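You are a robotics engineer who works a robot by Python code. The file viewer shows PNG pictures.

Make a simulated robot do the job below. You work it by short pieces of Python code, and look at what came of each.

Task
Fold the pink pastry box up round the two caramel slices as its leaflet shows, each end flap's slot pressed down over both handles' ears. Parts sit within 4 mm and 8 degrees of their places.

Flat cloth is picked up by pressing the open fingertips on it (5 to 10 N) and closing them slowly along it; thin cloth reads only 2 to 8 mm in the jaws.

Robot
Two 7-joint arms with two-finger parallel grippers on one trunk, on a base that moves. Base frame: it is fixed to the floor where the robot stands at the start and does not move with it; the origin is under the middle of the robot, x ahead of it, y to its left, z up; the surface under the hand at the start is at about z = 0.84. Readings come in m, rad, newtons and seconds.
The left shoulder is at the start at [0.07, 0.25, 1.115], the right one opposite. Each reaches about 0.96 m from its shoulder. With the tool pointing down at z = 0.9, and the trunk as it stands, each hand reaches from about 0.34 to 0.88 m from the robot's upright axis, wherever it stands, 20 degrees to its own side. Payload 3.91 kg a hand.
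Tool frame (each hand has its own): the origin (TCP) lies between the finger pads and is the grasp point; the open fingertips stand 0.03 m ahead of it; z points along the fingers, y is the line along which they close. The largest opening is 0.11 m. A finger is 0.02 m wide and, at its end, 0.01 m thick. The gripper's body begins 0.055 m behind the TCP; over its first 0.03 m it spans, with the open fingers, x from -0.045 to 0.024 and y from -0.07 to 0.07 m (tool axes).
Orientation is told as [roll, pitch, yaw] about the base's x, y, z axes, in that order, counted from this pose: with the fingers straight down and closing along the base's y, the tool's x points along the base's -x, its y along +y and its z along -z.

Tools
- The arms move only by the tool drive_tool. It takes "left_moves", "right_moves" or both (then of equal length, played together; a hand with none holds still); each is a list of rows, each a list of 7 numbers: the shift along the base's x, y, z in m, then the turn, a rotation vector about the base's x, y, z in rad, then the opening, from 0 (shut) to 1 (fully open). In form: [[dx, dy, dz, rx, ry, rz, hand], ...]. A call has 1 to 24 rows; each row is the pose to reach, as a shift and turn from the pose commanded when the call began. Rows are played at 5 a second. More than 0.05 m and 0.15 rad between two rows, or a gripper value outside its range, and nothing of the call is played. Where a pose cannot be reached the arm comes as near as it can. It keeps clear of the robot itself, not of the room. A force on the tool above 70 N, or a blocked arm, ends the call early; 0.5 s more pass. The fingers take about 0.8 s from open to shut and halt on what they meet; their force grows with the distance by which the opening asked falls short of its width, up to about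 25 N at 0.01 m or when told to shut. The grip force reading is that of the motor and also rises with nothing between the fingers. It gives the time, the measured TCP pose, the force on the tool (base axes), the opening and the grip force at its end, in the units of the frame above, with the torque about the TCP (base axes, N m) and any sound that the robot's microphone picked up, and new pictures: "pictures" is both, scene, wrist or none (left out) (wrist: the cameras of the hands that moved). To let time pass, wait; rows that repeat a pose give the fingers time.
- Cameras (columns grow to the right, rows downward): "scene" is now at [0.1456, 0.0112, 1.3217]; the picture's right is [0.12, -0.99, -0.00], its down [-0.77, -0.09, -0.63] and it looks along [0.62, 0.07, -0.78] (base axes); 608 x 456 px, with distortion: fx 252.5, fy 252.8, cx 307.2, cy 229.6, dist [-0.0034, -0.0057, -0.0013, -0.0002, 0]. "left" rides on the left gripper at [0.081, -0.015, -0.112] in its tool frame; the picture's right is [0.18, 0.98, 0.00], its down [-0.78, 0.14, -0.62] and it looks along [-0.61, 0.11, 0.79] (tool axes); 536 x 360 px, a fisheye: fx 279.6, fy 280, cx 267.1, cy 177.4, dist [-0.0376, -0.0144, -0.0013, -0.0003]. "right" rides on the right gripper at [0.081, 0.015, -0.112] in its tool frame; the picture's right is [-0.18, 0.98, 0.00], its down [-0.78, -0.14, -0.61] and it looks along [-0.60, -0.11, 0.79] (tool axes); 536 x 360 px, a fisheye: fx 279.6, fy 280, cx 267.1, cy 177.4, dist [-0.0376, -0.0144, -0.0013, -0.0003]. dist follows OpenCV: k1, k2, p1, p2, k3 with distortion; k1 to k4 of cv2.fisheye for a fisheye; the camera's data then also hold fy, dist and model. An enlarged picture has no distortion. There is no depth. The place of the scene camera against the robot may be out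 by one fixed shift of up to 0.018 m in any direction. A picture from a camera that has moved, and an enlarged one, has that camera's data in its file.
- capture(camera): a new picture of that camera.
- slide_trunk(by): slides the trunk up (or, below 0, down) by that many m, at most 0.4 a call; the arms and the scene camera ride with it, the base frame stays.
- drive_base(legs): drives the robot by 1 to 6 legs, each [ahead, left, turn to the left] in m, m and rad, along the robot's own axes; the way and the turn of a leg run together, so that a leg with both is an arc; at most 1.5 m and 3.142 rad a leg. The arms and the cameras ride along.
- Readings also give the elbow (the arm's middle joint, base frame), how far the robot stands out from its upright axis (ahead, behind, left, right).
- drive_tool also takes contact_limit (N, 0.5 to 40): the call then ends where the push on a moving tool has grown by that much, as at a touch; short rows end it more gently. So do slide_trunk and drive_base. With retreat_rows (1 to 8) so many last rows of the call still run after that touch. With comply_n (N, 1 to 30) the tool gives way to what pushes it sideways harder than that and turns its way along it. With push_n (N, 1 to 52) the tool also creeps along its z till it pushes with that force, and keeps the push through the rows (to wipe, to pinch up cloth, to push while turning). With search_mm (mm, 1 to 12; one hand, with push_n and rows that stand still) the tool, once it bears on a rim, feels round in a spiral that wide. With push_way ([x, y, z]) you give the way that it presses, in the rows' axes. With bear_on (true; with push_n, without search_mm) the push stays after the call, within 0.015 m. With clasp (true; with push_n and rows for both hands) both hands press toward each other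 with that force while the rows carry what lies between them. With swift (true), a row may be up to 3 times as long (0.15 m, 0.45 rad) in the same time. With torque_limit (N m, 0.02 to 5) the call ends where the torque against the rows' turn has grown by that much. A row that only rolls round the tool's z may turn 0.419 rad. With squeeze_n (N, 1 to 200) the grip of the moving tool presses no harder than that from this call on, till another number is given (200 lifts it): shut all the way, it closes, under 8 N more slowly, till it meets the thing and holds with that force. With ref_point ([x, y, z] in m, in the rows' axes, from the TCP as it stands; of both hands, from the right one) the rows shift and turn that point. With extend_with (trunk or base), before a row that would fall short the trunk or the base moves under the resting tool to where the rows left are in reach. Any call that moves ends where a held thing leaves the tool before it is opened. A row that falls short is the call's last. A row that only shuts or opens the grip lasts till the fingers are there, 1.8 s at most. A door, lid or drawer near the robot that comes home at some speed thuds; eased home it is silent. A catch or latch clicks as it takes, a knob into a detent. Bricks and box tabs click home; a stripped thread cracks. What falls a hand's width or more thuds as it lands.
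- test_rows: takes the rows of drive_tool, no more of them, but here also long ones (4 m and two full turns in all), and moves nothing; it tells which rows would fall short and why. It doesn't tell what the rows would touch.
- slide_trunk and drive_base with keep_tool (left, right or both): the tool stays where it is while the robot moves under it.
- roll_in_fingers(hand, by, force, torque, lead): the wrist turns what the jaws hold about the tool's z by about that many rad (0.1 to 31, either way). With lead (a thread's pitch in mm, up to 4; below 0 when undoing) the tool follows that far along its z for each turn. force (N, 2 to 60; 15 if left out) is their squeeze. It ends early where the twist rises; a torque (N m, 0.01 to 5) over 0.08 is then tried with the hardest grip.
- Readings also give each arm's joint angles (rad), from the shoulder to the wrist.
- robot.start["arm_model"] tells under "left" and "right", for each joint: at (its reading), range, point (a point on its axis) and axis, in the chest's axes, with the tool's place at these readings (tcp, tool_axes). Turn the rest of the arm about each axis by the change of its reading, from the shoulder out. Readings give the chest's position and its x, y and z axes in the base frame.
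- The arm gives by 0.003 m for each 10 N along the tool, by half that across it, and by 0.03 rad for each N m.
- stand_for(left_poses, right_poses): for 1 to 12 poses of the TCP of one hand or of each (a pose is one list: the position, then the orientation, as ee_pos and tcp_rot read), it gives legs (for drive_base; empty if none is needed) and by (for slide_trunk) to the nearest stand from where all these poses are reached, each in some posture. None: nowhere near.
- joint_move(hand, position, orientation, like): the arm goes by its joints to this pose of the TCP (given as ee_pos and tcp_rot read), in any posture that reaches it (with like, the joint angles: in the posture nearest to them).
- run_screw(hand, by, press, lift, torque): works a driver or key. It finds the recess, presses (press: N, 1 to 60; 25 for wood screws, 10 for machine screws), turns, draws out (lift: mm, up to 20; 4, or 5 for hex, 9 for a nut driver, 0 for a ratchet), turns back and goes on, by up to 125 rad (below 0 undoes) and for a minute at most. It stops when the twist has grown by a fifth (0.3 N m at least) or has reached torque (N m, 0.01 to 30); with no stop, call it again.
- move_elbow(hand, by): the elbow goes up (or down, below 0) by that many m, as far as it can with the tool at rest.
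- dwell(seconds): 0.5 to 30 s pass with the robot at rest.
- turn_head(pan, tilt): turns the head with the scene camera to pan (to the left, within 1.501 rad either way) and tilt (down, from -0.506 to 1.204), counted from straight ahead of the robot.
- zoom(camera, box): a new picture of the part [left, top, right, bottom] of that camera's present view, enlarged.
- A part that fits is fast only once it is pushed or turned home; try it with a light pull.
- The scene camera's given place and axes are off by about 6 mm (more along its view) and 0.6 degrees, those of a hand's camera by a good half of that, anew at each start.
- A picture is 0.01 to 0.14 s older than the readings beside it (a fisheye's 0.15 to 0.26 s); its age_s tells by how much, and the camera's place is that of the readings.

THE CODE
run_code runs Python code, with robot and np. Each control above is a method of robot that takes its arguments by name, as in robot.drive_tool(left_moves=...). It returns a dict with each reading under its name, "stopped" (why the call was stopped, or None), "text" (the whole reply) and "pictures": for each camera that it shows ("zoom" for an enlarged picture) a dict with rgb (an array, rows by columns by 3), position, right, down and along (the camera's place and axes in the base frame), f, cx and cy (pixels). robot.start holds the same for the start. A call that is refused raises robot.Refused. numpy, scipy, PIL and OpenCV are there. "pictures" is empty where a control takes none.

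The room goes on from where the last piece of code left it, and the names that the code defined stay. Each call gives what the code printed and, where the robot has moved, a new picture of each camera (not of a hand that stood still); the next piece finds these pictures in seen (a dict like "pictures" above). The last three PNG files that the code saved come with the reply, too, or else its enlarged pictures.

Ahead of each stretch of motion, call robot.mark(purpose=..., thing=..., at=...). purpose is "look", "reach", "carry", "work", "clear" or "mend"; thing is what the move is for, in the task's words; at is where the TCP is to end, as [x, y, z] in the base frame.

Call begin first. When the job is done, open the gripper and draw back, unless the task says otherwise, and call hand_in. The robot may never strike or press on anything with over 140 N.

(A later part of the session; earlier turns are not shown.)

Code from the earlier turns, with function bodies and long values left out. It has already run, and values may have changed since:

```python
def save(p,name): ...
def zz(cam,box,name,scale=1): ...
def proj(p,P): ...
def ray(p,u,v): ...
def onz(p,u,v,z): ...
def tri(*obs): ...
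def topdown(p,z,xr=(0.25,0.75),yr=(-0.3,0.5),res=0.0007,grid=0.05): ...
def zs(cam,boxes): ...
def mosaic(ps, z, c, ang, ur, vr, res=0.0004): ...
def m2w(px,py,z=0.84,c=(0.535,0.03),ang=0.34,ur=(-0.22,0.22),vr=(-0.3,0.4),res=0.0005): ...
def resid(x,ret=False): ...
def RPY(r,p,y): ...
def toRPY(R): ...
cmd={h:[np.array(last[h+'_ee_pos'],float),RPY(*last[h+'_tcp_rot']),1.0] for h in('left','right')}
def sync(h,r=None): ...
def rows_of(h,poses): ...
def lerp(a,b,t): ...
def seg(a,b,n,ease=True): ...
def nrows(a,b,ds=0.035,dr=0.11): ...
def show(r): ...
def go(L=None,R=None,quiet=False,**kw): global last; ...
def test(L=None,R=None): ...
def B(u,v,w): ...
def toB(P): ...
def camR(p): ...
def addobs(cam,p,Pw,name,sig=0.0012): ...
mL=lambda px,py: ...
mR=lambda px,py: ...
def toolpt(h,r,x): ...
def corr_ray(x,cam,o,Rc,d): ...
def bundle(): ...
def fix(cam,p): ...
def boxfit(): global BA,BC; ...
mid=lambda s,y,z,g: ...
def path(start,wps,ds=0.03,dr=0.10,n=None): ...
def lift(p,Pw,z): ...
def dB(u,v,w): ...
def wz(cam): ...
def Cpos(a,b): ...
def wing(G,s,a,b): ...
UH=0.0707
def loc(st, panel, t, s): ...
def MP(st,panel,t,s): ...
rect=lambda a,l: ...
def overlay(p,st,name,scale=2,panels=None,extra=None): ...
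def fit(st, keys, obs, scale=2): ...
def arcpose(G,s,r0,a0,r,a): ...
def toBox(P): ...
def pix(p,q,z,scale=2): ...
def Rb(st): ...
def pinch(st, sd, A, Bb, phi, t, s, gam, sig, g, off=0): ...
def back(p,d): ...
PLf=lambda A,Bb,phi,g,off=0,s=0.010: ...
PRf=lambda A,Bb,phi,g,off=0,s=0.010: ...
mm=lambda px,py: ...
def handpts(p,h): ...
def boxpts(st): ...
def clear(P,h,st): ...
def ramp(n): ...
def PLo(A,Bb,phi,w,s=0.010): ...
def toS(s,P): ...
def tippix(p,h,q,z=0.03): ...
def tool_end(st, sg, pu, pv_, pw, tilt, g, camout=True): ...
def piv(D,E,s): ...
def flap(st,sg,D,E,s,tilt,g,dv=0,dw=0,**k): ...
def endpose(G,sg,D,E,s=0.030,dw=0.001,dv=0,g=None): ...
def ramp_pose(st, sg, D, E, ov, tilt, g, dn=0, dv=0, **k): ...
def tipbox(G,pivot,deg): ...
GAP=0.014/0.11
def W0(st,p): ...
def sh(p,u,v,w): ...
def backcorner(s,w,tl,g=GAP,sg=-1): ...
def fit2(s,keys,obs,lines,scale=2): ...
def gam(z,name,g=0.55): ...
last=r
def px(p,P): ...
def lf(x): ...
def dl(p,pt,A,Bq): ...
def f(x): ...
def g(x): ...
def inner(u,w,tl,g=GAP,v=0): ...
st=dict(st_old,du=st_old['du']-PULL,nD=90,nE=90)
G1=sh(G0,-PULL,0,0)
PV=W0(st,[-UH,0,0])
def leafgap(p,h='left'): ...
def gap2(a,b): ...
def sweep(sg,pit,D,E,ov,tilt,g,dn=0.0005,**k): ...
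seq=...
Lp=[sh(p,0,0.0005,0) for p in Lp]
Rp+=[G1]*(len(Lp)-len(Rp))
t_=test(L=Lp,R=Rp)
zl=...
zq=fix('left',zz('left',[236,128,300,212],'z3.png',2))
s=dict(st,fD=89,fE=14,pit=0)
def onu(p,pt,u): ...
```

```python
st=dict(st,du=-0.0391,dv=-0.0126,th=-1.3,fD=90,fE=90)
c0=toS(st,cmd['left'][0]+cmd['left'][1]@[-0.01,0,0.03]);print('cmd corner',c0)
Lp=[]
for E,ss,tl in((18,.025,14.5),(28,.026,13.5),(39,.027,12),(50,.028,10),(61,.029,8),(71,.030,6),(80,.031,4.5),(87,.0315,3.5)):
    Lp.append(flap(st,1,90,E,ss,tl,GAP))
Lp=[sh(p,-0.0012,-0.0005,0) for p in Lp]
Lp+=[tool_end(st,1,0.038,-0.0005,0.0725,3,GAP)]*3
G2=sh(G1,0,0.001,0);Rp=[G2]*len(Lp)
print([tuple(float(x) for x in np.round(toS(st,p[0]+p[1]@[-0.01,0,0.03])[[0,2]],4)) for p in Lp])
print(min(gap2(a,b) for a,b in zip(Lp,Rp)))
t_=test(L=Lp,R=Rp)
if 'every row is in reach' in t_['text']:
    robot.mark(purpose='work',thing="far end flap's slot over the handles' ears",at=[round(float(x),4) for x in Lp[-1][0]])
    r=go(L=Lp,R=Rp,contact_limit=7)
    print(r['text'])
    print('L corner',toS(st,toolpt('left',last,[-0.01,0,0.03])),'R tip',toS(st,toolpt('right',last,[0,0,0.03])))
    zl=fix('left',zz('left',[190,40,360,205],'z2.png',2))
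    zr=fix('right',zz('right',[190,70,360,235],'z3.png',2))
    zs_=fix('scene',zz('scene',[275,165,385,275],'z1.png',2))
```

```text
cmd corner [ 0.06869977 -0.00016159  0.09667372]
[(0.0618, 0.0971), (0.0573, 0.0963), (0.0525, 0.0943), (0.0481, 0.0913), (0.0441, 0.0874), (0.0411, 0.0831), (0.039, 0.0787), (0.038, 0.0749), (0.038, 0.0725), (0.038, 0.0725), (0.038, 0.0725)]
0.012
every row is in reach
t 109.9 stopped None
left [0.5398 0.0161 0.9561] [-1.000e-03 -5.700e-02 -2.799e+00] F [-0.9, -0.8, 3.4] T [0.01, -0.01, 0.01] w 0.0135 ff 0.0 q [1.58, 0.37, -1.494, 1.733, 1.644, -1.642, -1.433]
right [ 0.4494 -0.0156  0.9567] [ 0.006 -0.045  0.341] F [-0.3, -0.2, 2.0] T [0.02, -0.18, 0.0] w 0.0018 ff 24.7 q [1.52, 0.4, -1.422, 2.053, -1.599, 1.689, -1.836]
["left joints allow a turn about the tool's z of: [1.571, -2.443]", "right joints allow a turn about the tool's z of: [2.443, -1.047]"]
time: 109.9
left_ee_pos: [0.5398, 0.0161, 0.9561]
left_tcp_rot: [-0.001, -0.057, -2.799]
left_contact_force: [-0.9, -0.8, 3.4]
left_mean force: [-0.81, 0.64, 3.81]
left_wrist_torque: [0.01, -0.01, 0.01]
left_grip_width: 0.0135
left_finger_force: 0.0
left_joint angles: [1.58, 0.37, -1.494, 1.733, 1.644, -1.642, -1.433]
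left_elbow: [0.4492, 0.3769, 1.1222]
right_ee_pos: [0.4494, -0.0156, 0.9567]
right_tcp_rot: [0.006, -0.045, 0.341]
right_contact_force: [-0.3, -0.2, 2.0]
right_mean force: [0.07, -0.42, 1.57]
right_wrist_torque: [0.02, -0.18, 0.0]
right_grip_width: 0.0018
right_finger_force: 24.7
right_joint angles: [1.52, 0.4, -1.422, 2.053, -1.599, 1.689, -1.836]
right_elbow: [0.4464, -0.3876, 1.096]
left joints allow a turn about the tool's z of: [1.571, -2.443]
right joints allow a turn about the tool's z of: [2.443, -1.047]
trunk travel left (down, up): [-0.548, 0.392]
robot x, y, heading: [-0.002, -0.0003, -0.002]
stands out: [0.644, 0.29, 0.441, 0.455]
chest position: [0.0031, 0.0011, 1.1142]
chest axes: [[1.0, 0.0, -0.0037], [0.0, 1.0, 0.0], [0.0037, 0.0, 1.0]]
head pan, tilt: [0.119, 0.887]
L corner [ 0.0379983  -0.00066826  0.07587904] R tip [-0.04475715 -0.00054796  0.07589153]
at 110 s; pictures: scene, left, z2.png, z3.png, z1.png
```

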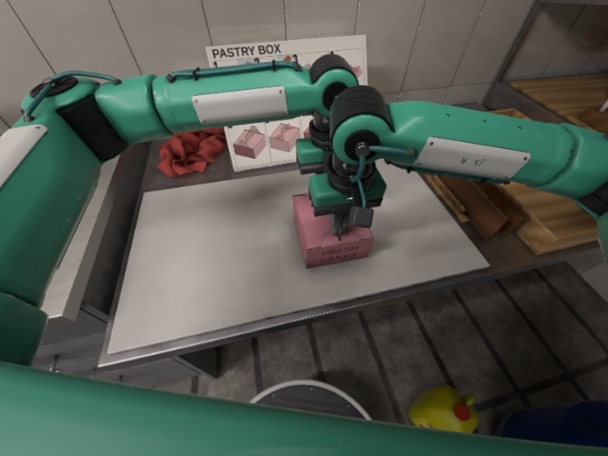

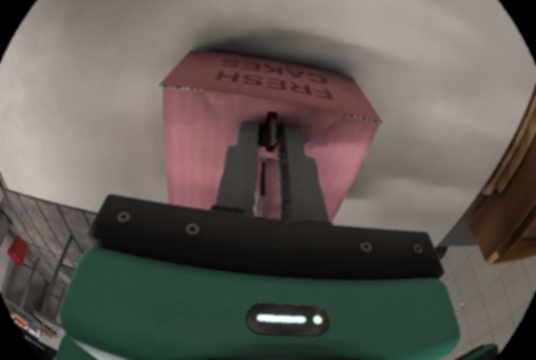

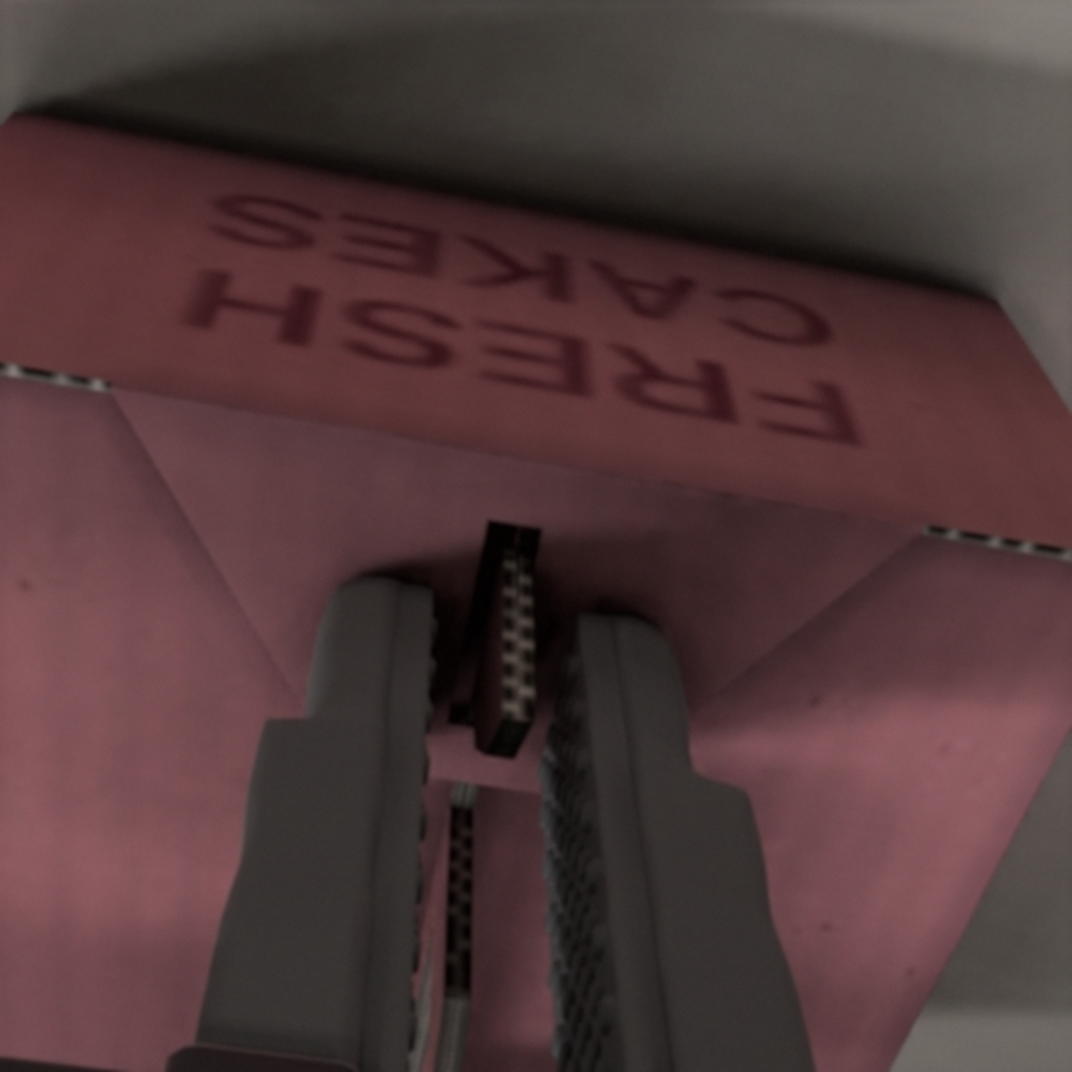

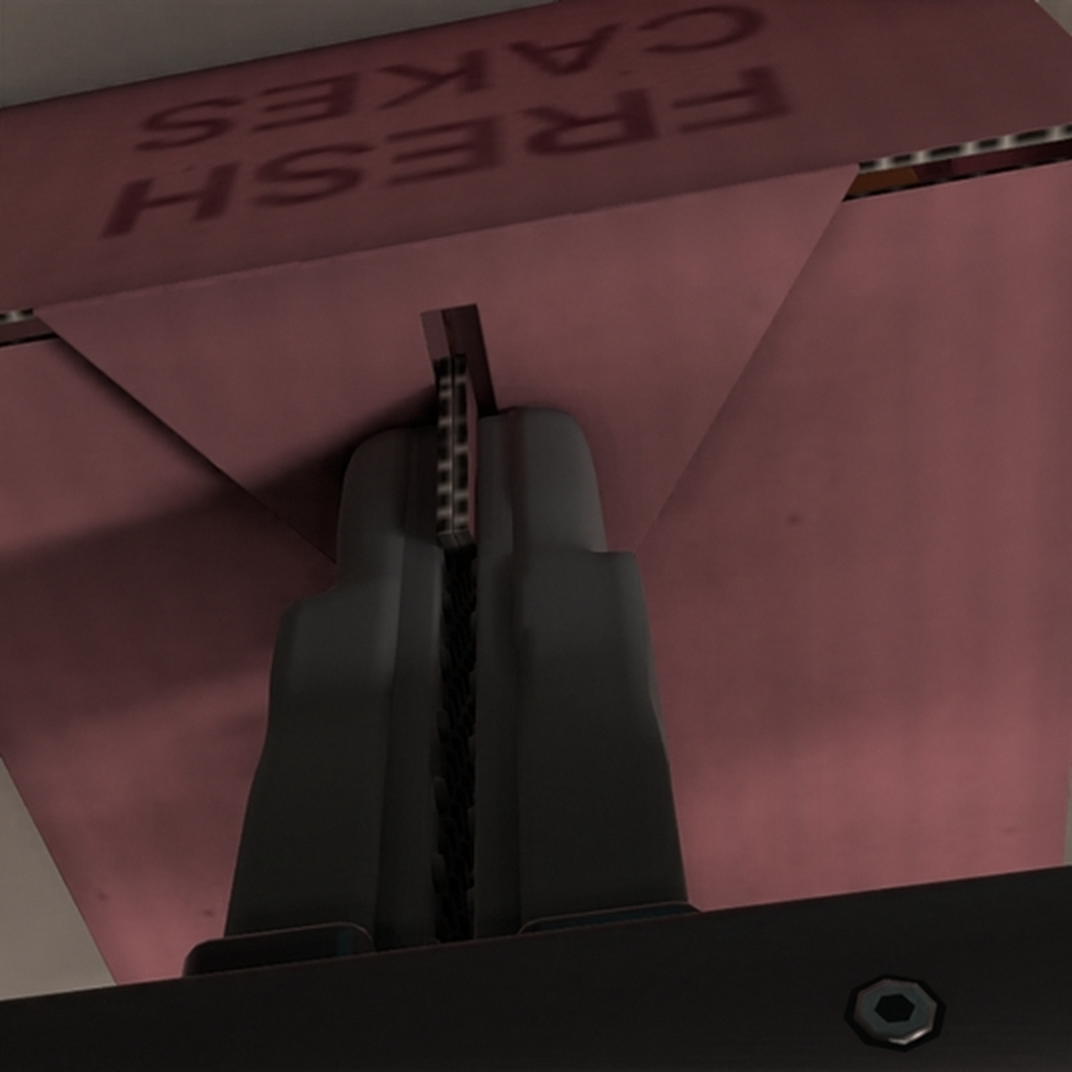

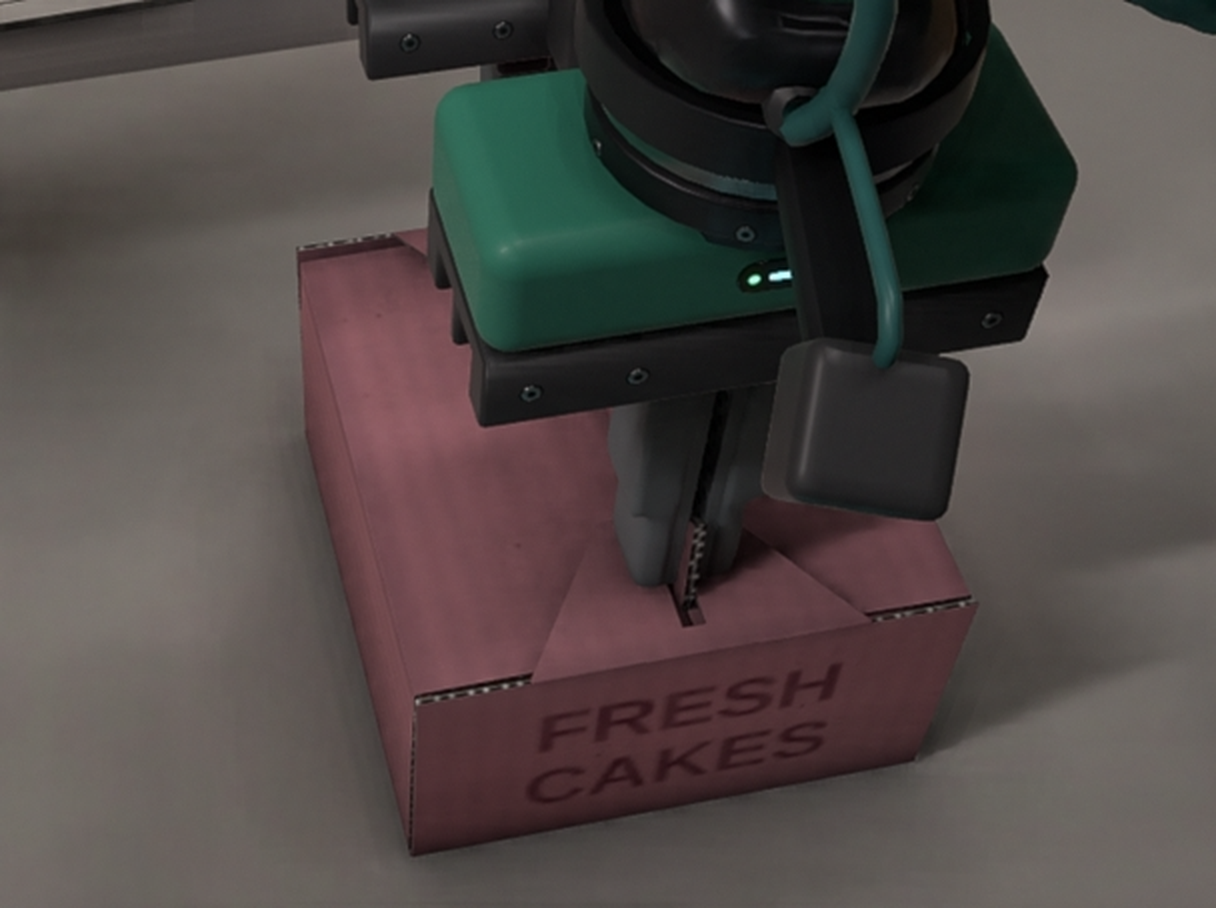

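```python
za=fix('scene',zz('scene',[262,116,306,156],'z1.png',2))
zb=fix('scene',zz('scene',[228,118,272,162],'z2.png',2))
zc=fix('left',zz('left',[236,118,300,212],'z3.png',2))
print(za['rgb'].shape)
```

```text
(454, 608, 3)
at 110 s; pictures: z1.png, z2.png, z3.png
```

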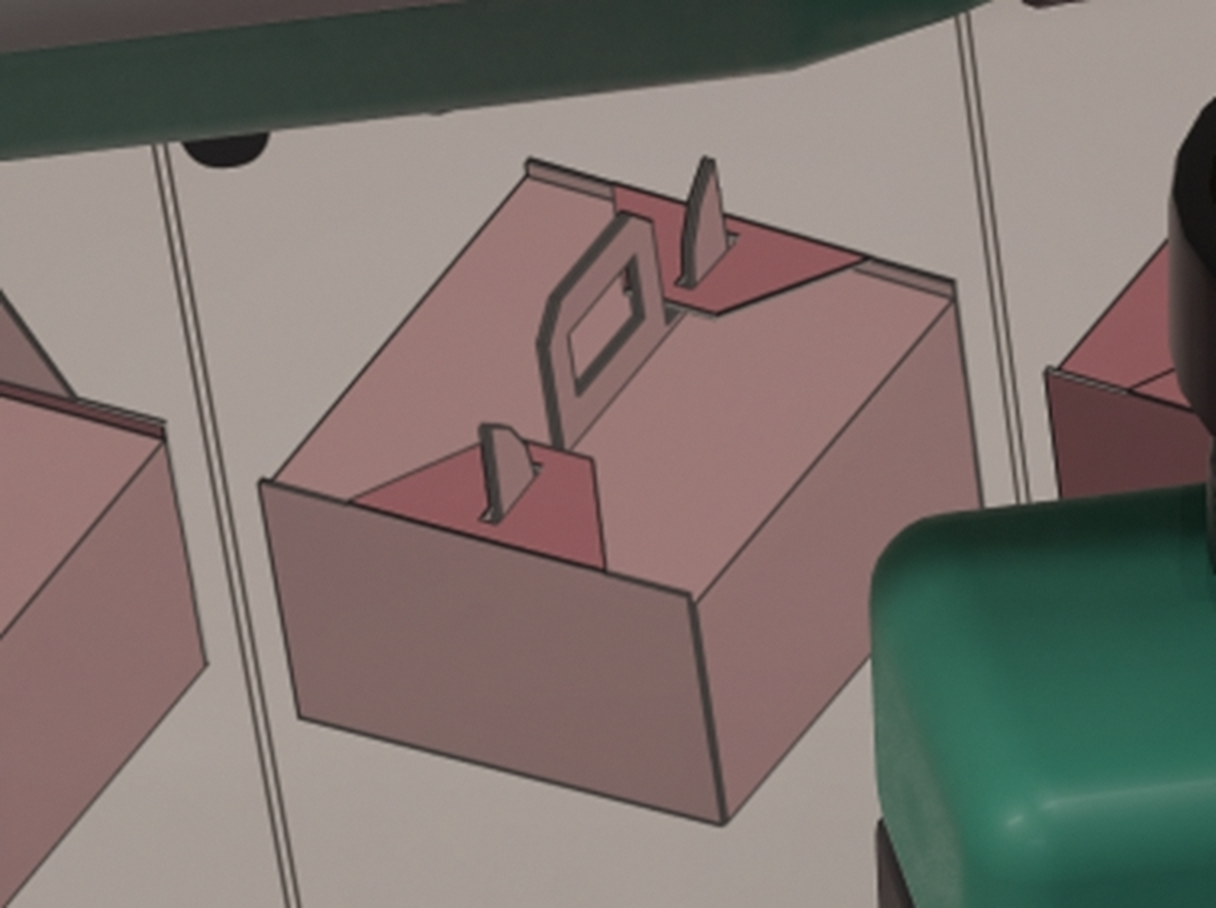

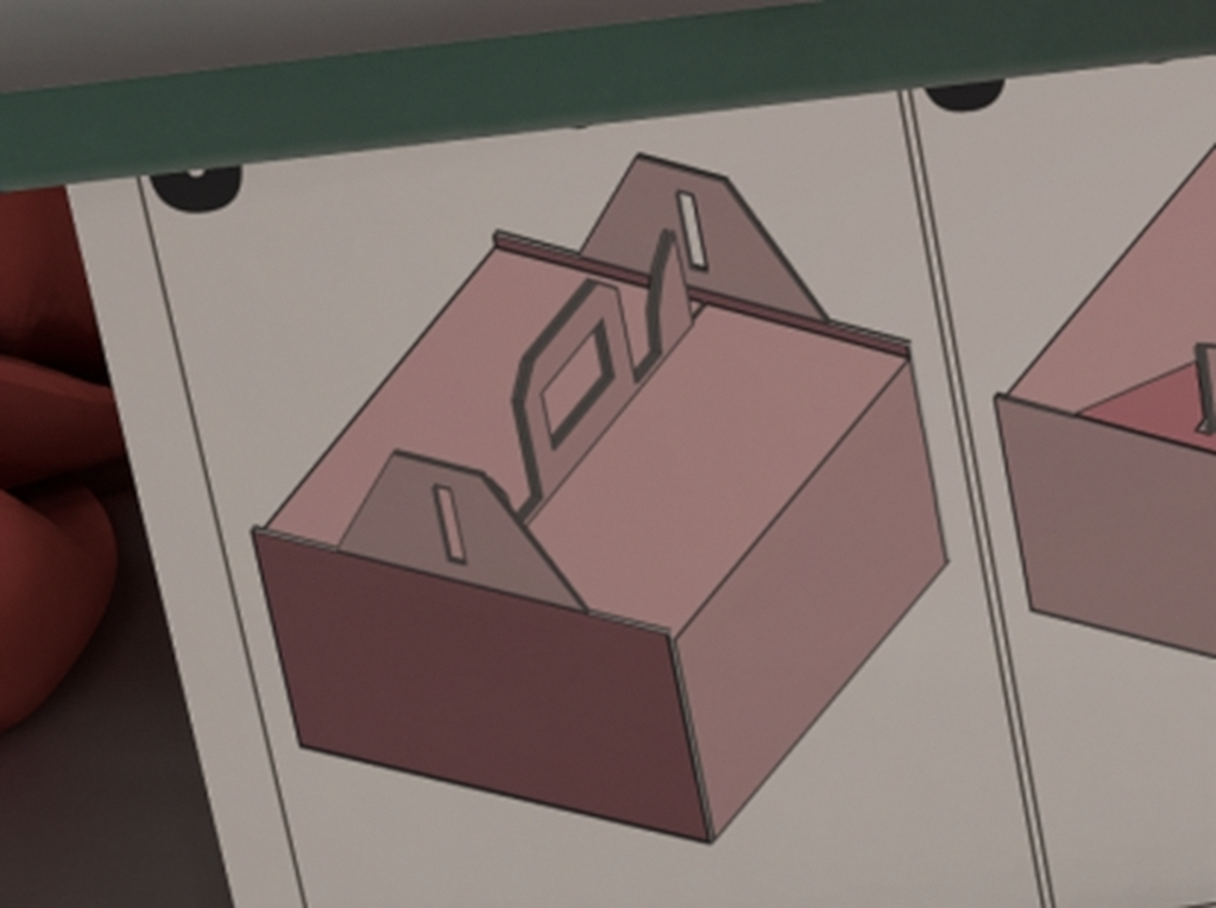

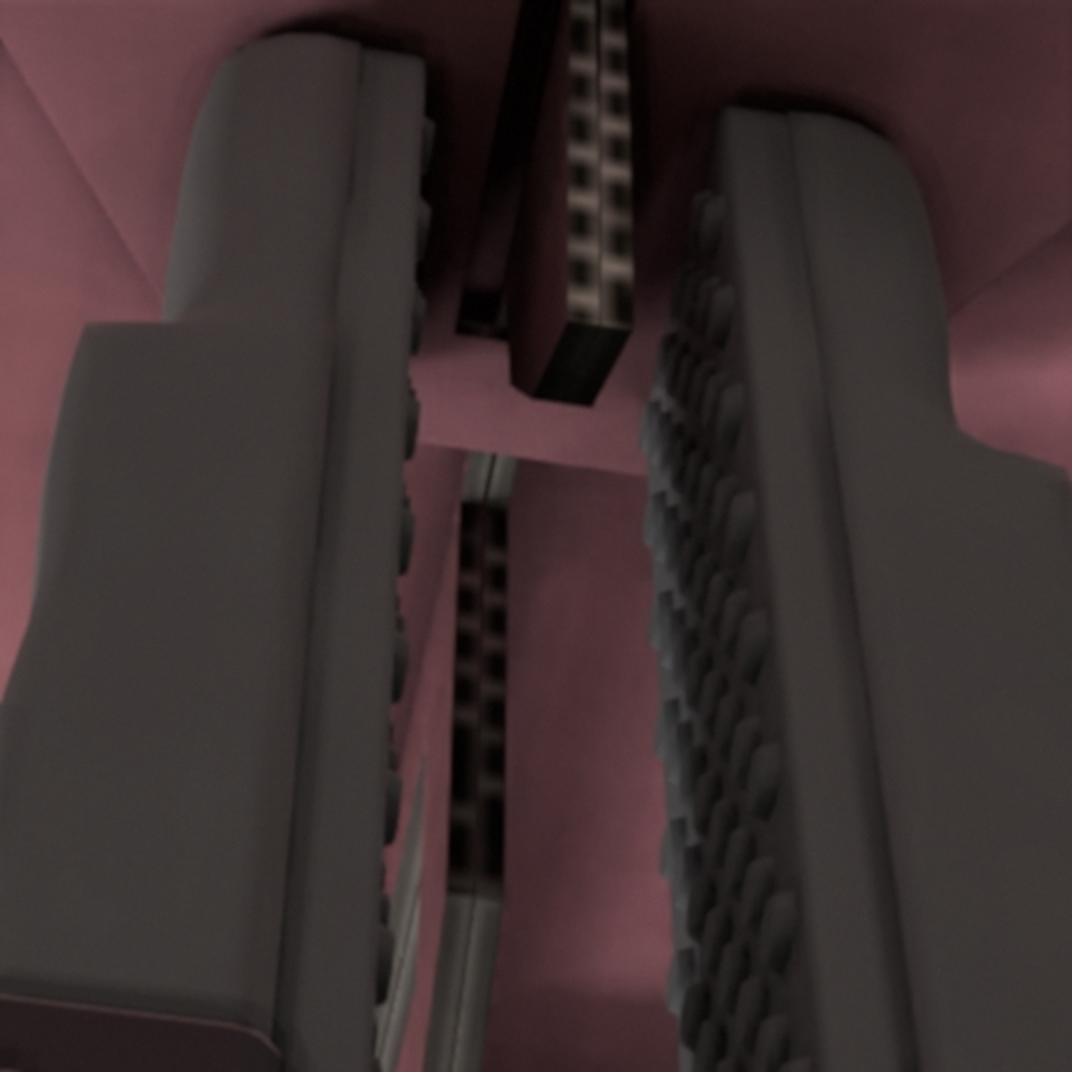

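```python
robot.mark(purpose='work',thing="both end flaps' slots held down over the ears",at=[round(float(x),4) for x in cmd['left'][0]])
r=robot.dwell(seconds=4);last=r
print([l for l in r['text'].split('\n') if 'force' in l or 'sound' in l or 'ee_pos' in l or 'time' in l or 'torque' in l])
```

```text
['time: 113.9', 'left_ee_pos: [0.54, 0.016, 0.9561]', 'left_contact_force: [-1.0, 1.0, 2.9]', 'left_mean force: [-0.62, 0.98, 3.47]', 'left_wrist_torque: [0.02, -0.03, -0.01]', 'left_finger_force: 0.1', 'right_ee_pos: [0.4494, -0.0156, 0.9567]', 'right_contact_force: [0.3, -0.1, 1.9]', 'right_mean force: [0.02, -0.77, 1.73]', 'right_wrist_torque: [0.03, -0.17, -0.07]', 'right_finger_force: 25.5']
at 114 s; pictures: scene
```

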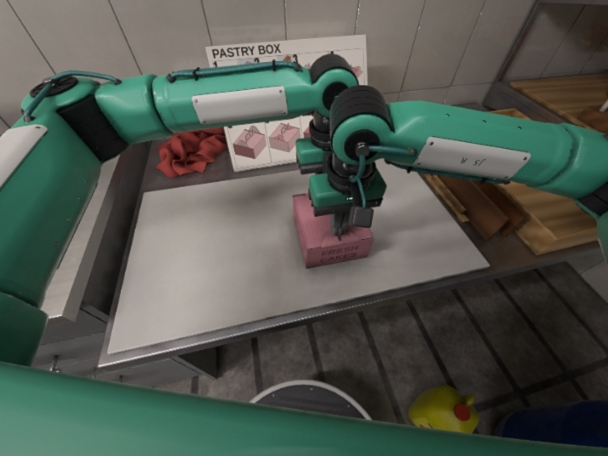

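```python
L0=[cmd['left'][0].copy(),cmd['left'][1].copy(),GAP];R0=[cmd['right'][0].copy(),cmd['right'][1].copy(),GAP]
Lp=[L0,sh(L0,0,0,-0.0008),sh(L0,0,0,-0.0018),sh(L0,0,0,-0.0026),sh(L0,0,0,-0.0026),sh(L0,0,0,-0.0026),sh(L0,0,0,-0.0026)]
Rp=[R0,sh(R0,0.0004,0,-0.0013),sh(R0,0.001,0,-0.003),sh(R0,0.0015,0,-0.0042),sh(R0,0.0015,0,-0.0042),sh(R0,0.0015,0,-0.0042),sh(R0,0.0015,0,-0.0042)]
robot.mark(purpose='work',thing="both end flaps' slots pressed down over the ears",at=[round(float(x),4) for x in Rp[-1][0]])
r=go(L=Lp,R=Rp)
print([l for l in r['text'].split('\n') if 'mean' in l or 'sound' in l], [k for k in r if 'sound' in k])
print('L corner',toS(st,toolpt('left',last,[-0.01,0,0.03])),'R tip',toS(st,toolpt('right',last,[0,0,0.03])))
zl=fix('left',zz('left',[190,40,360,205],'z2.png',2))
zr=fix('right',zz('right',[190,70,360,235],'z3.png',2))
zs_=fix('scene',zz('scene',[275,165,385,275],'z1.png',2))
```

```text
t 115.7 stopped None
left [0.5409 0.0163 0.9533] [-0.003 -0.057 -2.799] F [0.2, 0.8, 3.7] T [0.02, -0.02, 0.0] w 0.0136 ff 0.1 q [1.576, 0.37, -1.497, 1.73, 1.639, -1.639, -1.435]
right [ 0.4479 -0.0171  0.9518] [ 0.005 -0.035  0.34 ] F [0.9, -2.8, 3.2] T [-0.03, -0.02, 0.05] w 0.0141 ff 0.9 q [1.513, 0.396, -1.428, 2.046, -1.599, 1.689, -1.84]
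["left joints allow a turn about the tool's z of: [1.571, -2.443]", "right joints allow a turn about the tool's z of: [2.443, -1.047]"]
['left_mean force: [-0.44, 1.12, 2.94]', 'right_mean force: [0.59, -1.56, 3.48]'] []
Traceback (most recent call last):
  File "code83", line 7, in <module>
    print('L corner',toS(st,toolpt('left',last,[-0.01,0,0.03])),'R tip',toS(st,toolpt('right',last,[0,0,0.03])))
                            ~~~~~~^^^^^^^^^^^^^^^^^^^^^^^^^^^^
  File "code10", line 15, in toolpt
    def toolpt(h,r,x): return np.array(r[h+'_ee_pos'])+RPY(*r[h+'_tcp_rot'])@np.array(x)
                                                       ~~~^^^^^^^^^^^^^^^^^^
  File "code8", line 4, in RPY
    def RPY(r,p,y): return Rot.from_euler('xyz',[r,p,y]).as_matrix()@R0
                           ~~~~~~~~~~~~~~~~~~~~~~~~~~~~~~~~~~~~~~~~~^~~
ValueError: setting an array element with a sequence. The requested array has an inhomogeneous shape after 1 dimensions. The detected shape was (3,) + inhomogeneous part.
at 116 s; pictures: scene, right, left
```

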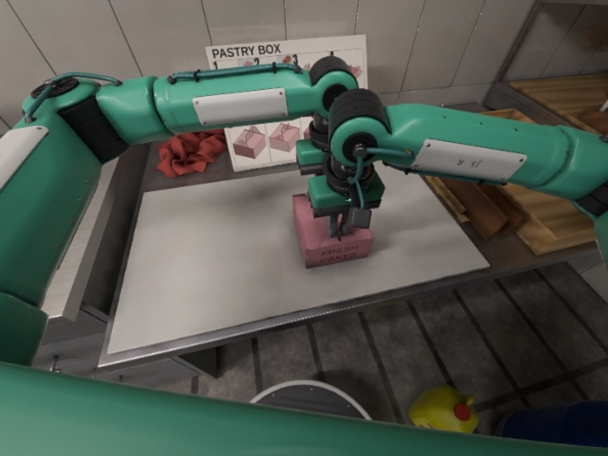

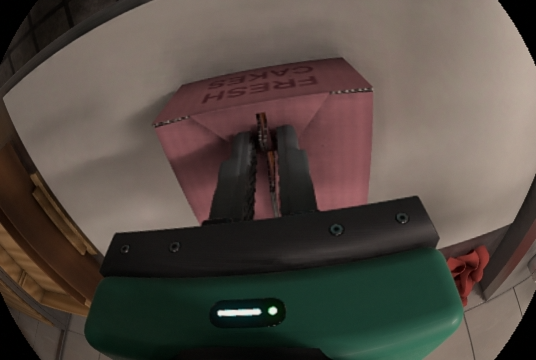

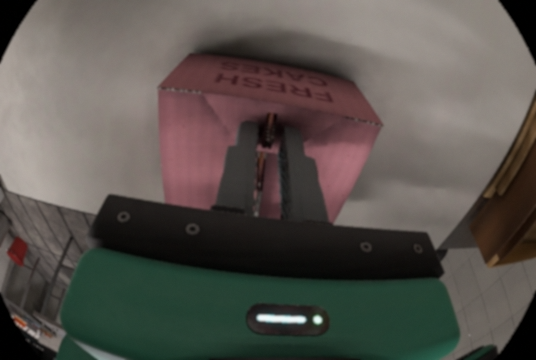

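```python
R0=np.diag([-1.,1.,-1.])
print(np.round(RPY(*last['right_tcp_rot'])-cmd['right'][1],3))
print(last['text'])
print('L corner',toS(st,toolpt('left',last,[-0.01,0,0.03])),'R tip',toS(st,toolpt('right',last,[0,0,0.03])))
zl=fix('left',zz('left',[190,40,360,205],'z2.png',2))
zr=fix('right',zz('right',[190,70,360,235],'z3.png',2))
zs_=fix('scene',zz('scene',[275,165,385,275],'z1.png',2))
```

```text
[[-0.     0.    -0.002]
 [ 0.     0.     0.005]
 [-0.     0.005  0.   ]]
time: 115.7
left_ee_pos: [0.5409, 0.0163, 0.9533]
left_tcp_rot: [-0.003, -0.057, -2.799]
left_contact_force: [0.2, 0.8, 3.7]
left_mean force: [-0.44, 1.12, 2.94]
left_wrist_torque: [0.02, -0.02, 0.0]
left_grip_width: 0.0136
left_finger_force: 0.1
left_joint angles: [1.576, 0.37, -1.497, 1.73, 1.639, -1.639, -1.435]
left_elbow: [0.4516, 0.3756, 1.1177]
right_ee_pos: [0.4479, -0.0171, 0.9518]
right_tcp_rot: [0.005, -0.035, 0.34]
right_contact_force: [0.9, -2.8, 3.2]
right_mean force: [0.59, -1.56, 3.48]
right_wrist_torque: [-0.03, -0.02, 0.05]
right_grip_width: 0.0141
right_finger_force: 0.9
right_joint angles: [1.513, 0.396, -1.428, 2.046, -1.599, 1.689, -1.84]
right_elbow: [0.4459, -0.386, 1.0957]
left joints allow a turn about the tool's z of: [1.571, -2.443]
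right joints allow a turn about the tool's z of: [2.443, -1.047]
trunk travel left (down, up): [-0.548, 0.392]
robot x, y, heading: [-0.002, -0.0003, -0.002]
stands out: [0.645, 0.29, 0.44, 0.454]
chest position: [0.0033, 0.001, 1.1142]
chest axes: [[1.0, 0.0, -0.0038], [0.0, 1.0, 0.0001], [0.0038, -0.0001, 1.0]]
head pan, tilt: [0.119, 0.887]
L corner [ 0.03910233 -0.00078223  0.07307916] R tip [-0.04696737 -0.00150185  0.07097936]
at 116 s; pictures: z2.png, z3.png, z1.png
```

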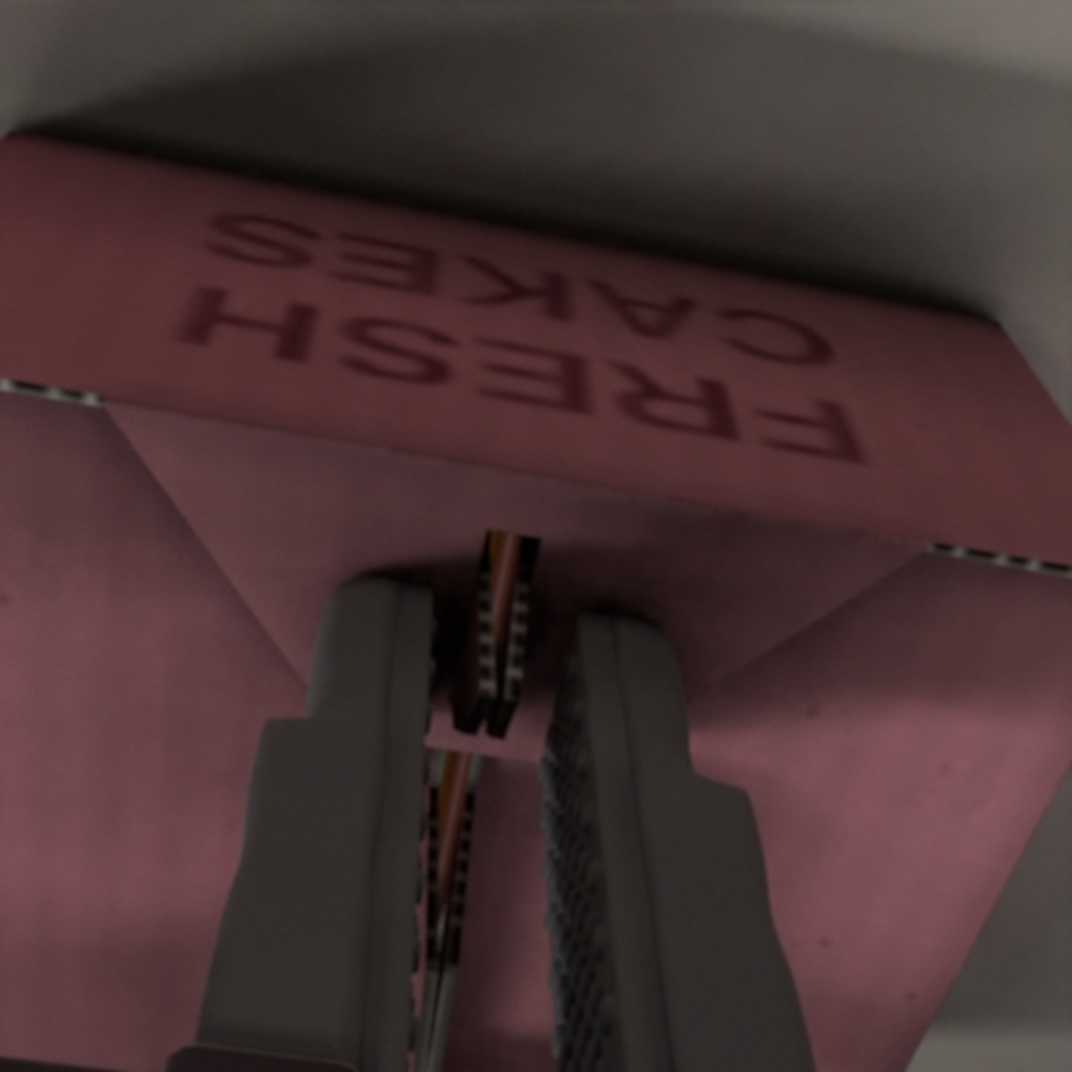

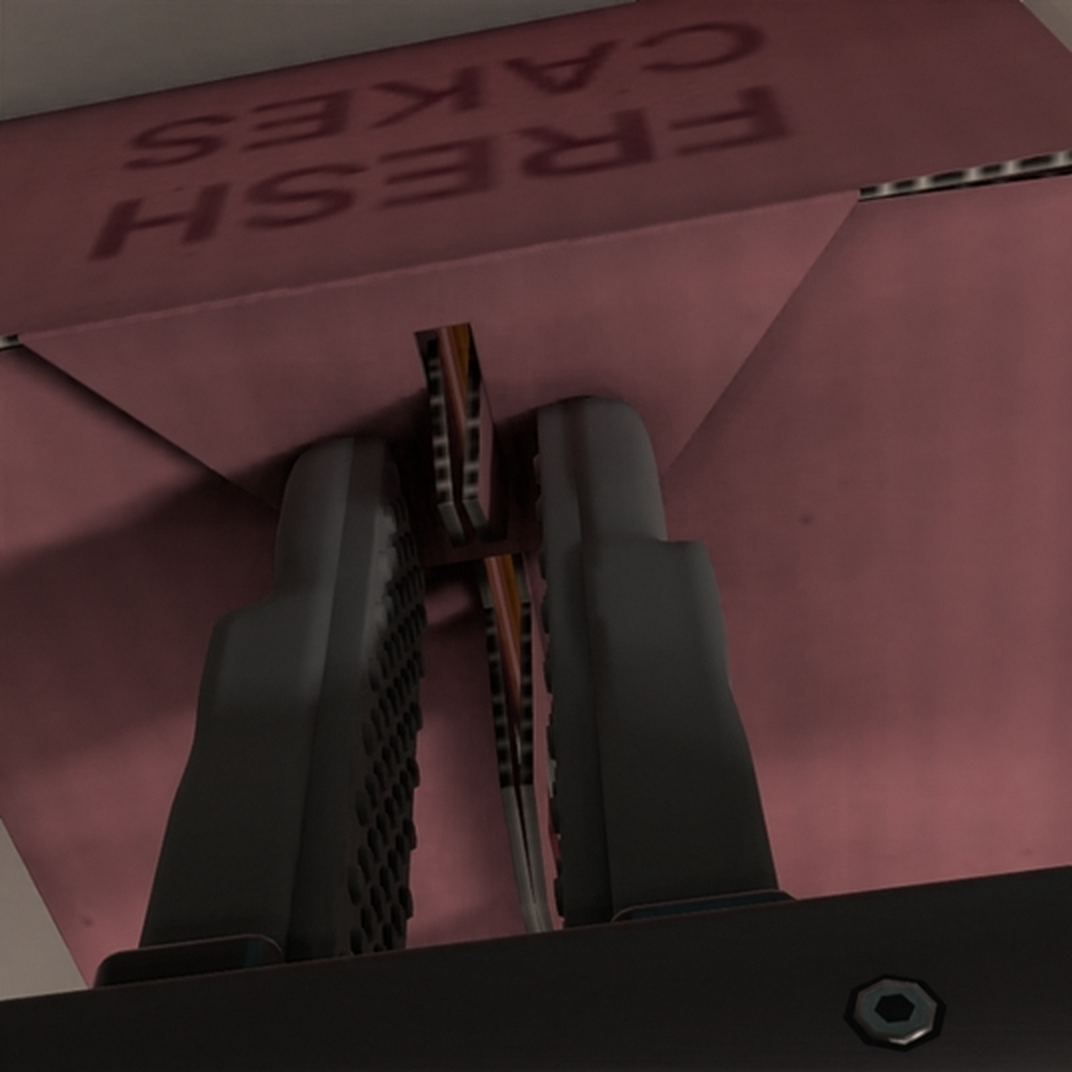

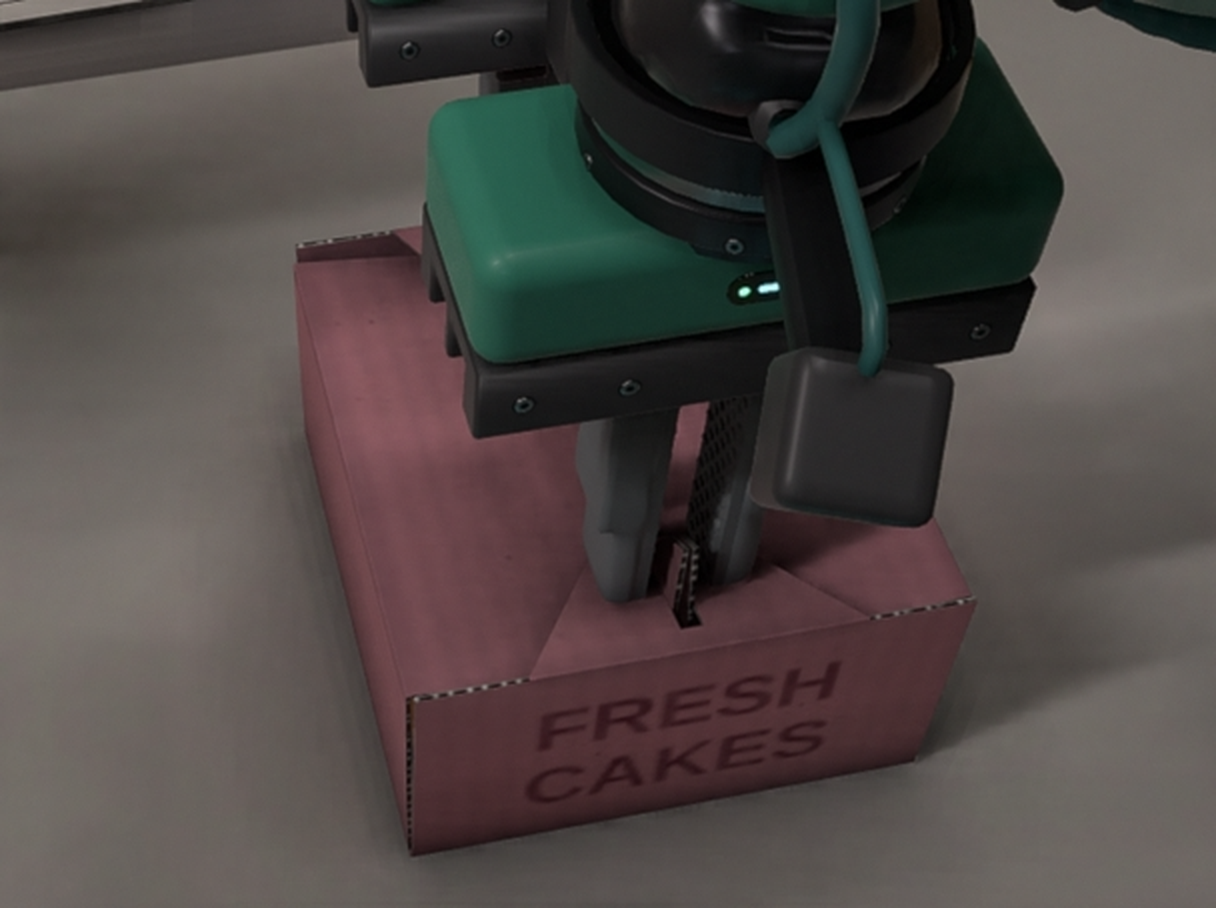

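```python
La=[cmd['left'][0].copy(),cmd['left'][1].copy(),GAP];Ra=[cmd['right'][0].copy(),cmd['right'][1].copy(),GAP]
Lp=seg(La,sh(La,0,0,0.0075),5);Rp=seg(Ra,sh(Ra,0,0,0.0097),5)
Lp+=[Lp[-1]]*3;Rp+=[Rp[-1]]*3
robot.mark(purpose='clear',thing='both end flaps of the pastry box',at=[round(float(x),4) for x in Rp[-1][0]])
r=go(L=Lp,R=Rp)
print([l for l in r['text'].split('\n') if 'mean' in l or 'sound' in l])
print('L corner',toS(st,toolpt('left',last,[-0.01,0,0.03])),'R corner',toS(st,toolpt('right',last,[-0.01,0,0.03])))
zl=fix('left',zz('left',[190,40,360,205],'z2.png',2))
zr=fix('right',zz('right',[190,70,360,235],'z3.png',2))
zs_=fix('scene',zz('scene',[275,165,385,275],'z1.png',2))
```

```text
t 117.4 stopped None
left [0.5399 0.0157 0.959 ] [-1.000e-03 -5.900e-02 -2.801e+00] F [-0.1, -0.6, -0.2] T [-0.02, 0.01, 0.02] w 0.0136 ff 0.1 q [1.583, 0.368, -1.489, 1.73, 1.648, -1.646, -1.435]
right [ 0.4496 -0.016   0.9624] [ 0.007 -0.036  0.336] F [0.5, -0.1, -1.0] T [0.0, -0.02, 0.01] w 0.014 ff 0.4 q [1.525, 0.394, -1.414, 2.042, -1.581, 1.698, -1.84]
["left joints allow a turn about the tool's z of: [1.571, -2.443]", "right joints allow a turn about the tool's z of: [2.443, -1.047]"]
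['left_mean force: [-0.07, -0.02, 0.2]', 'right_mean force: [-0.21, 0.17, 0.41]']
L corner [ 0.03790198 -0.00105573  0.07880249] R corner [-0.0349756  -0.00096919  0.08194071]
at 117 s; pictures: scene, right, left, z2.png, z3.png, z1.png
```

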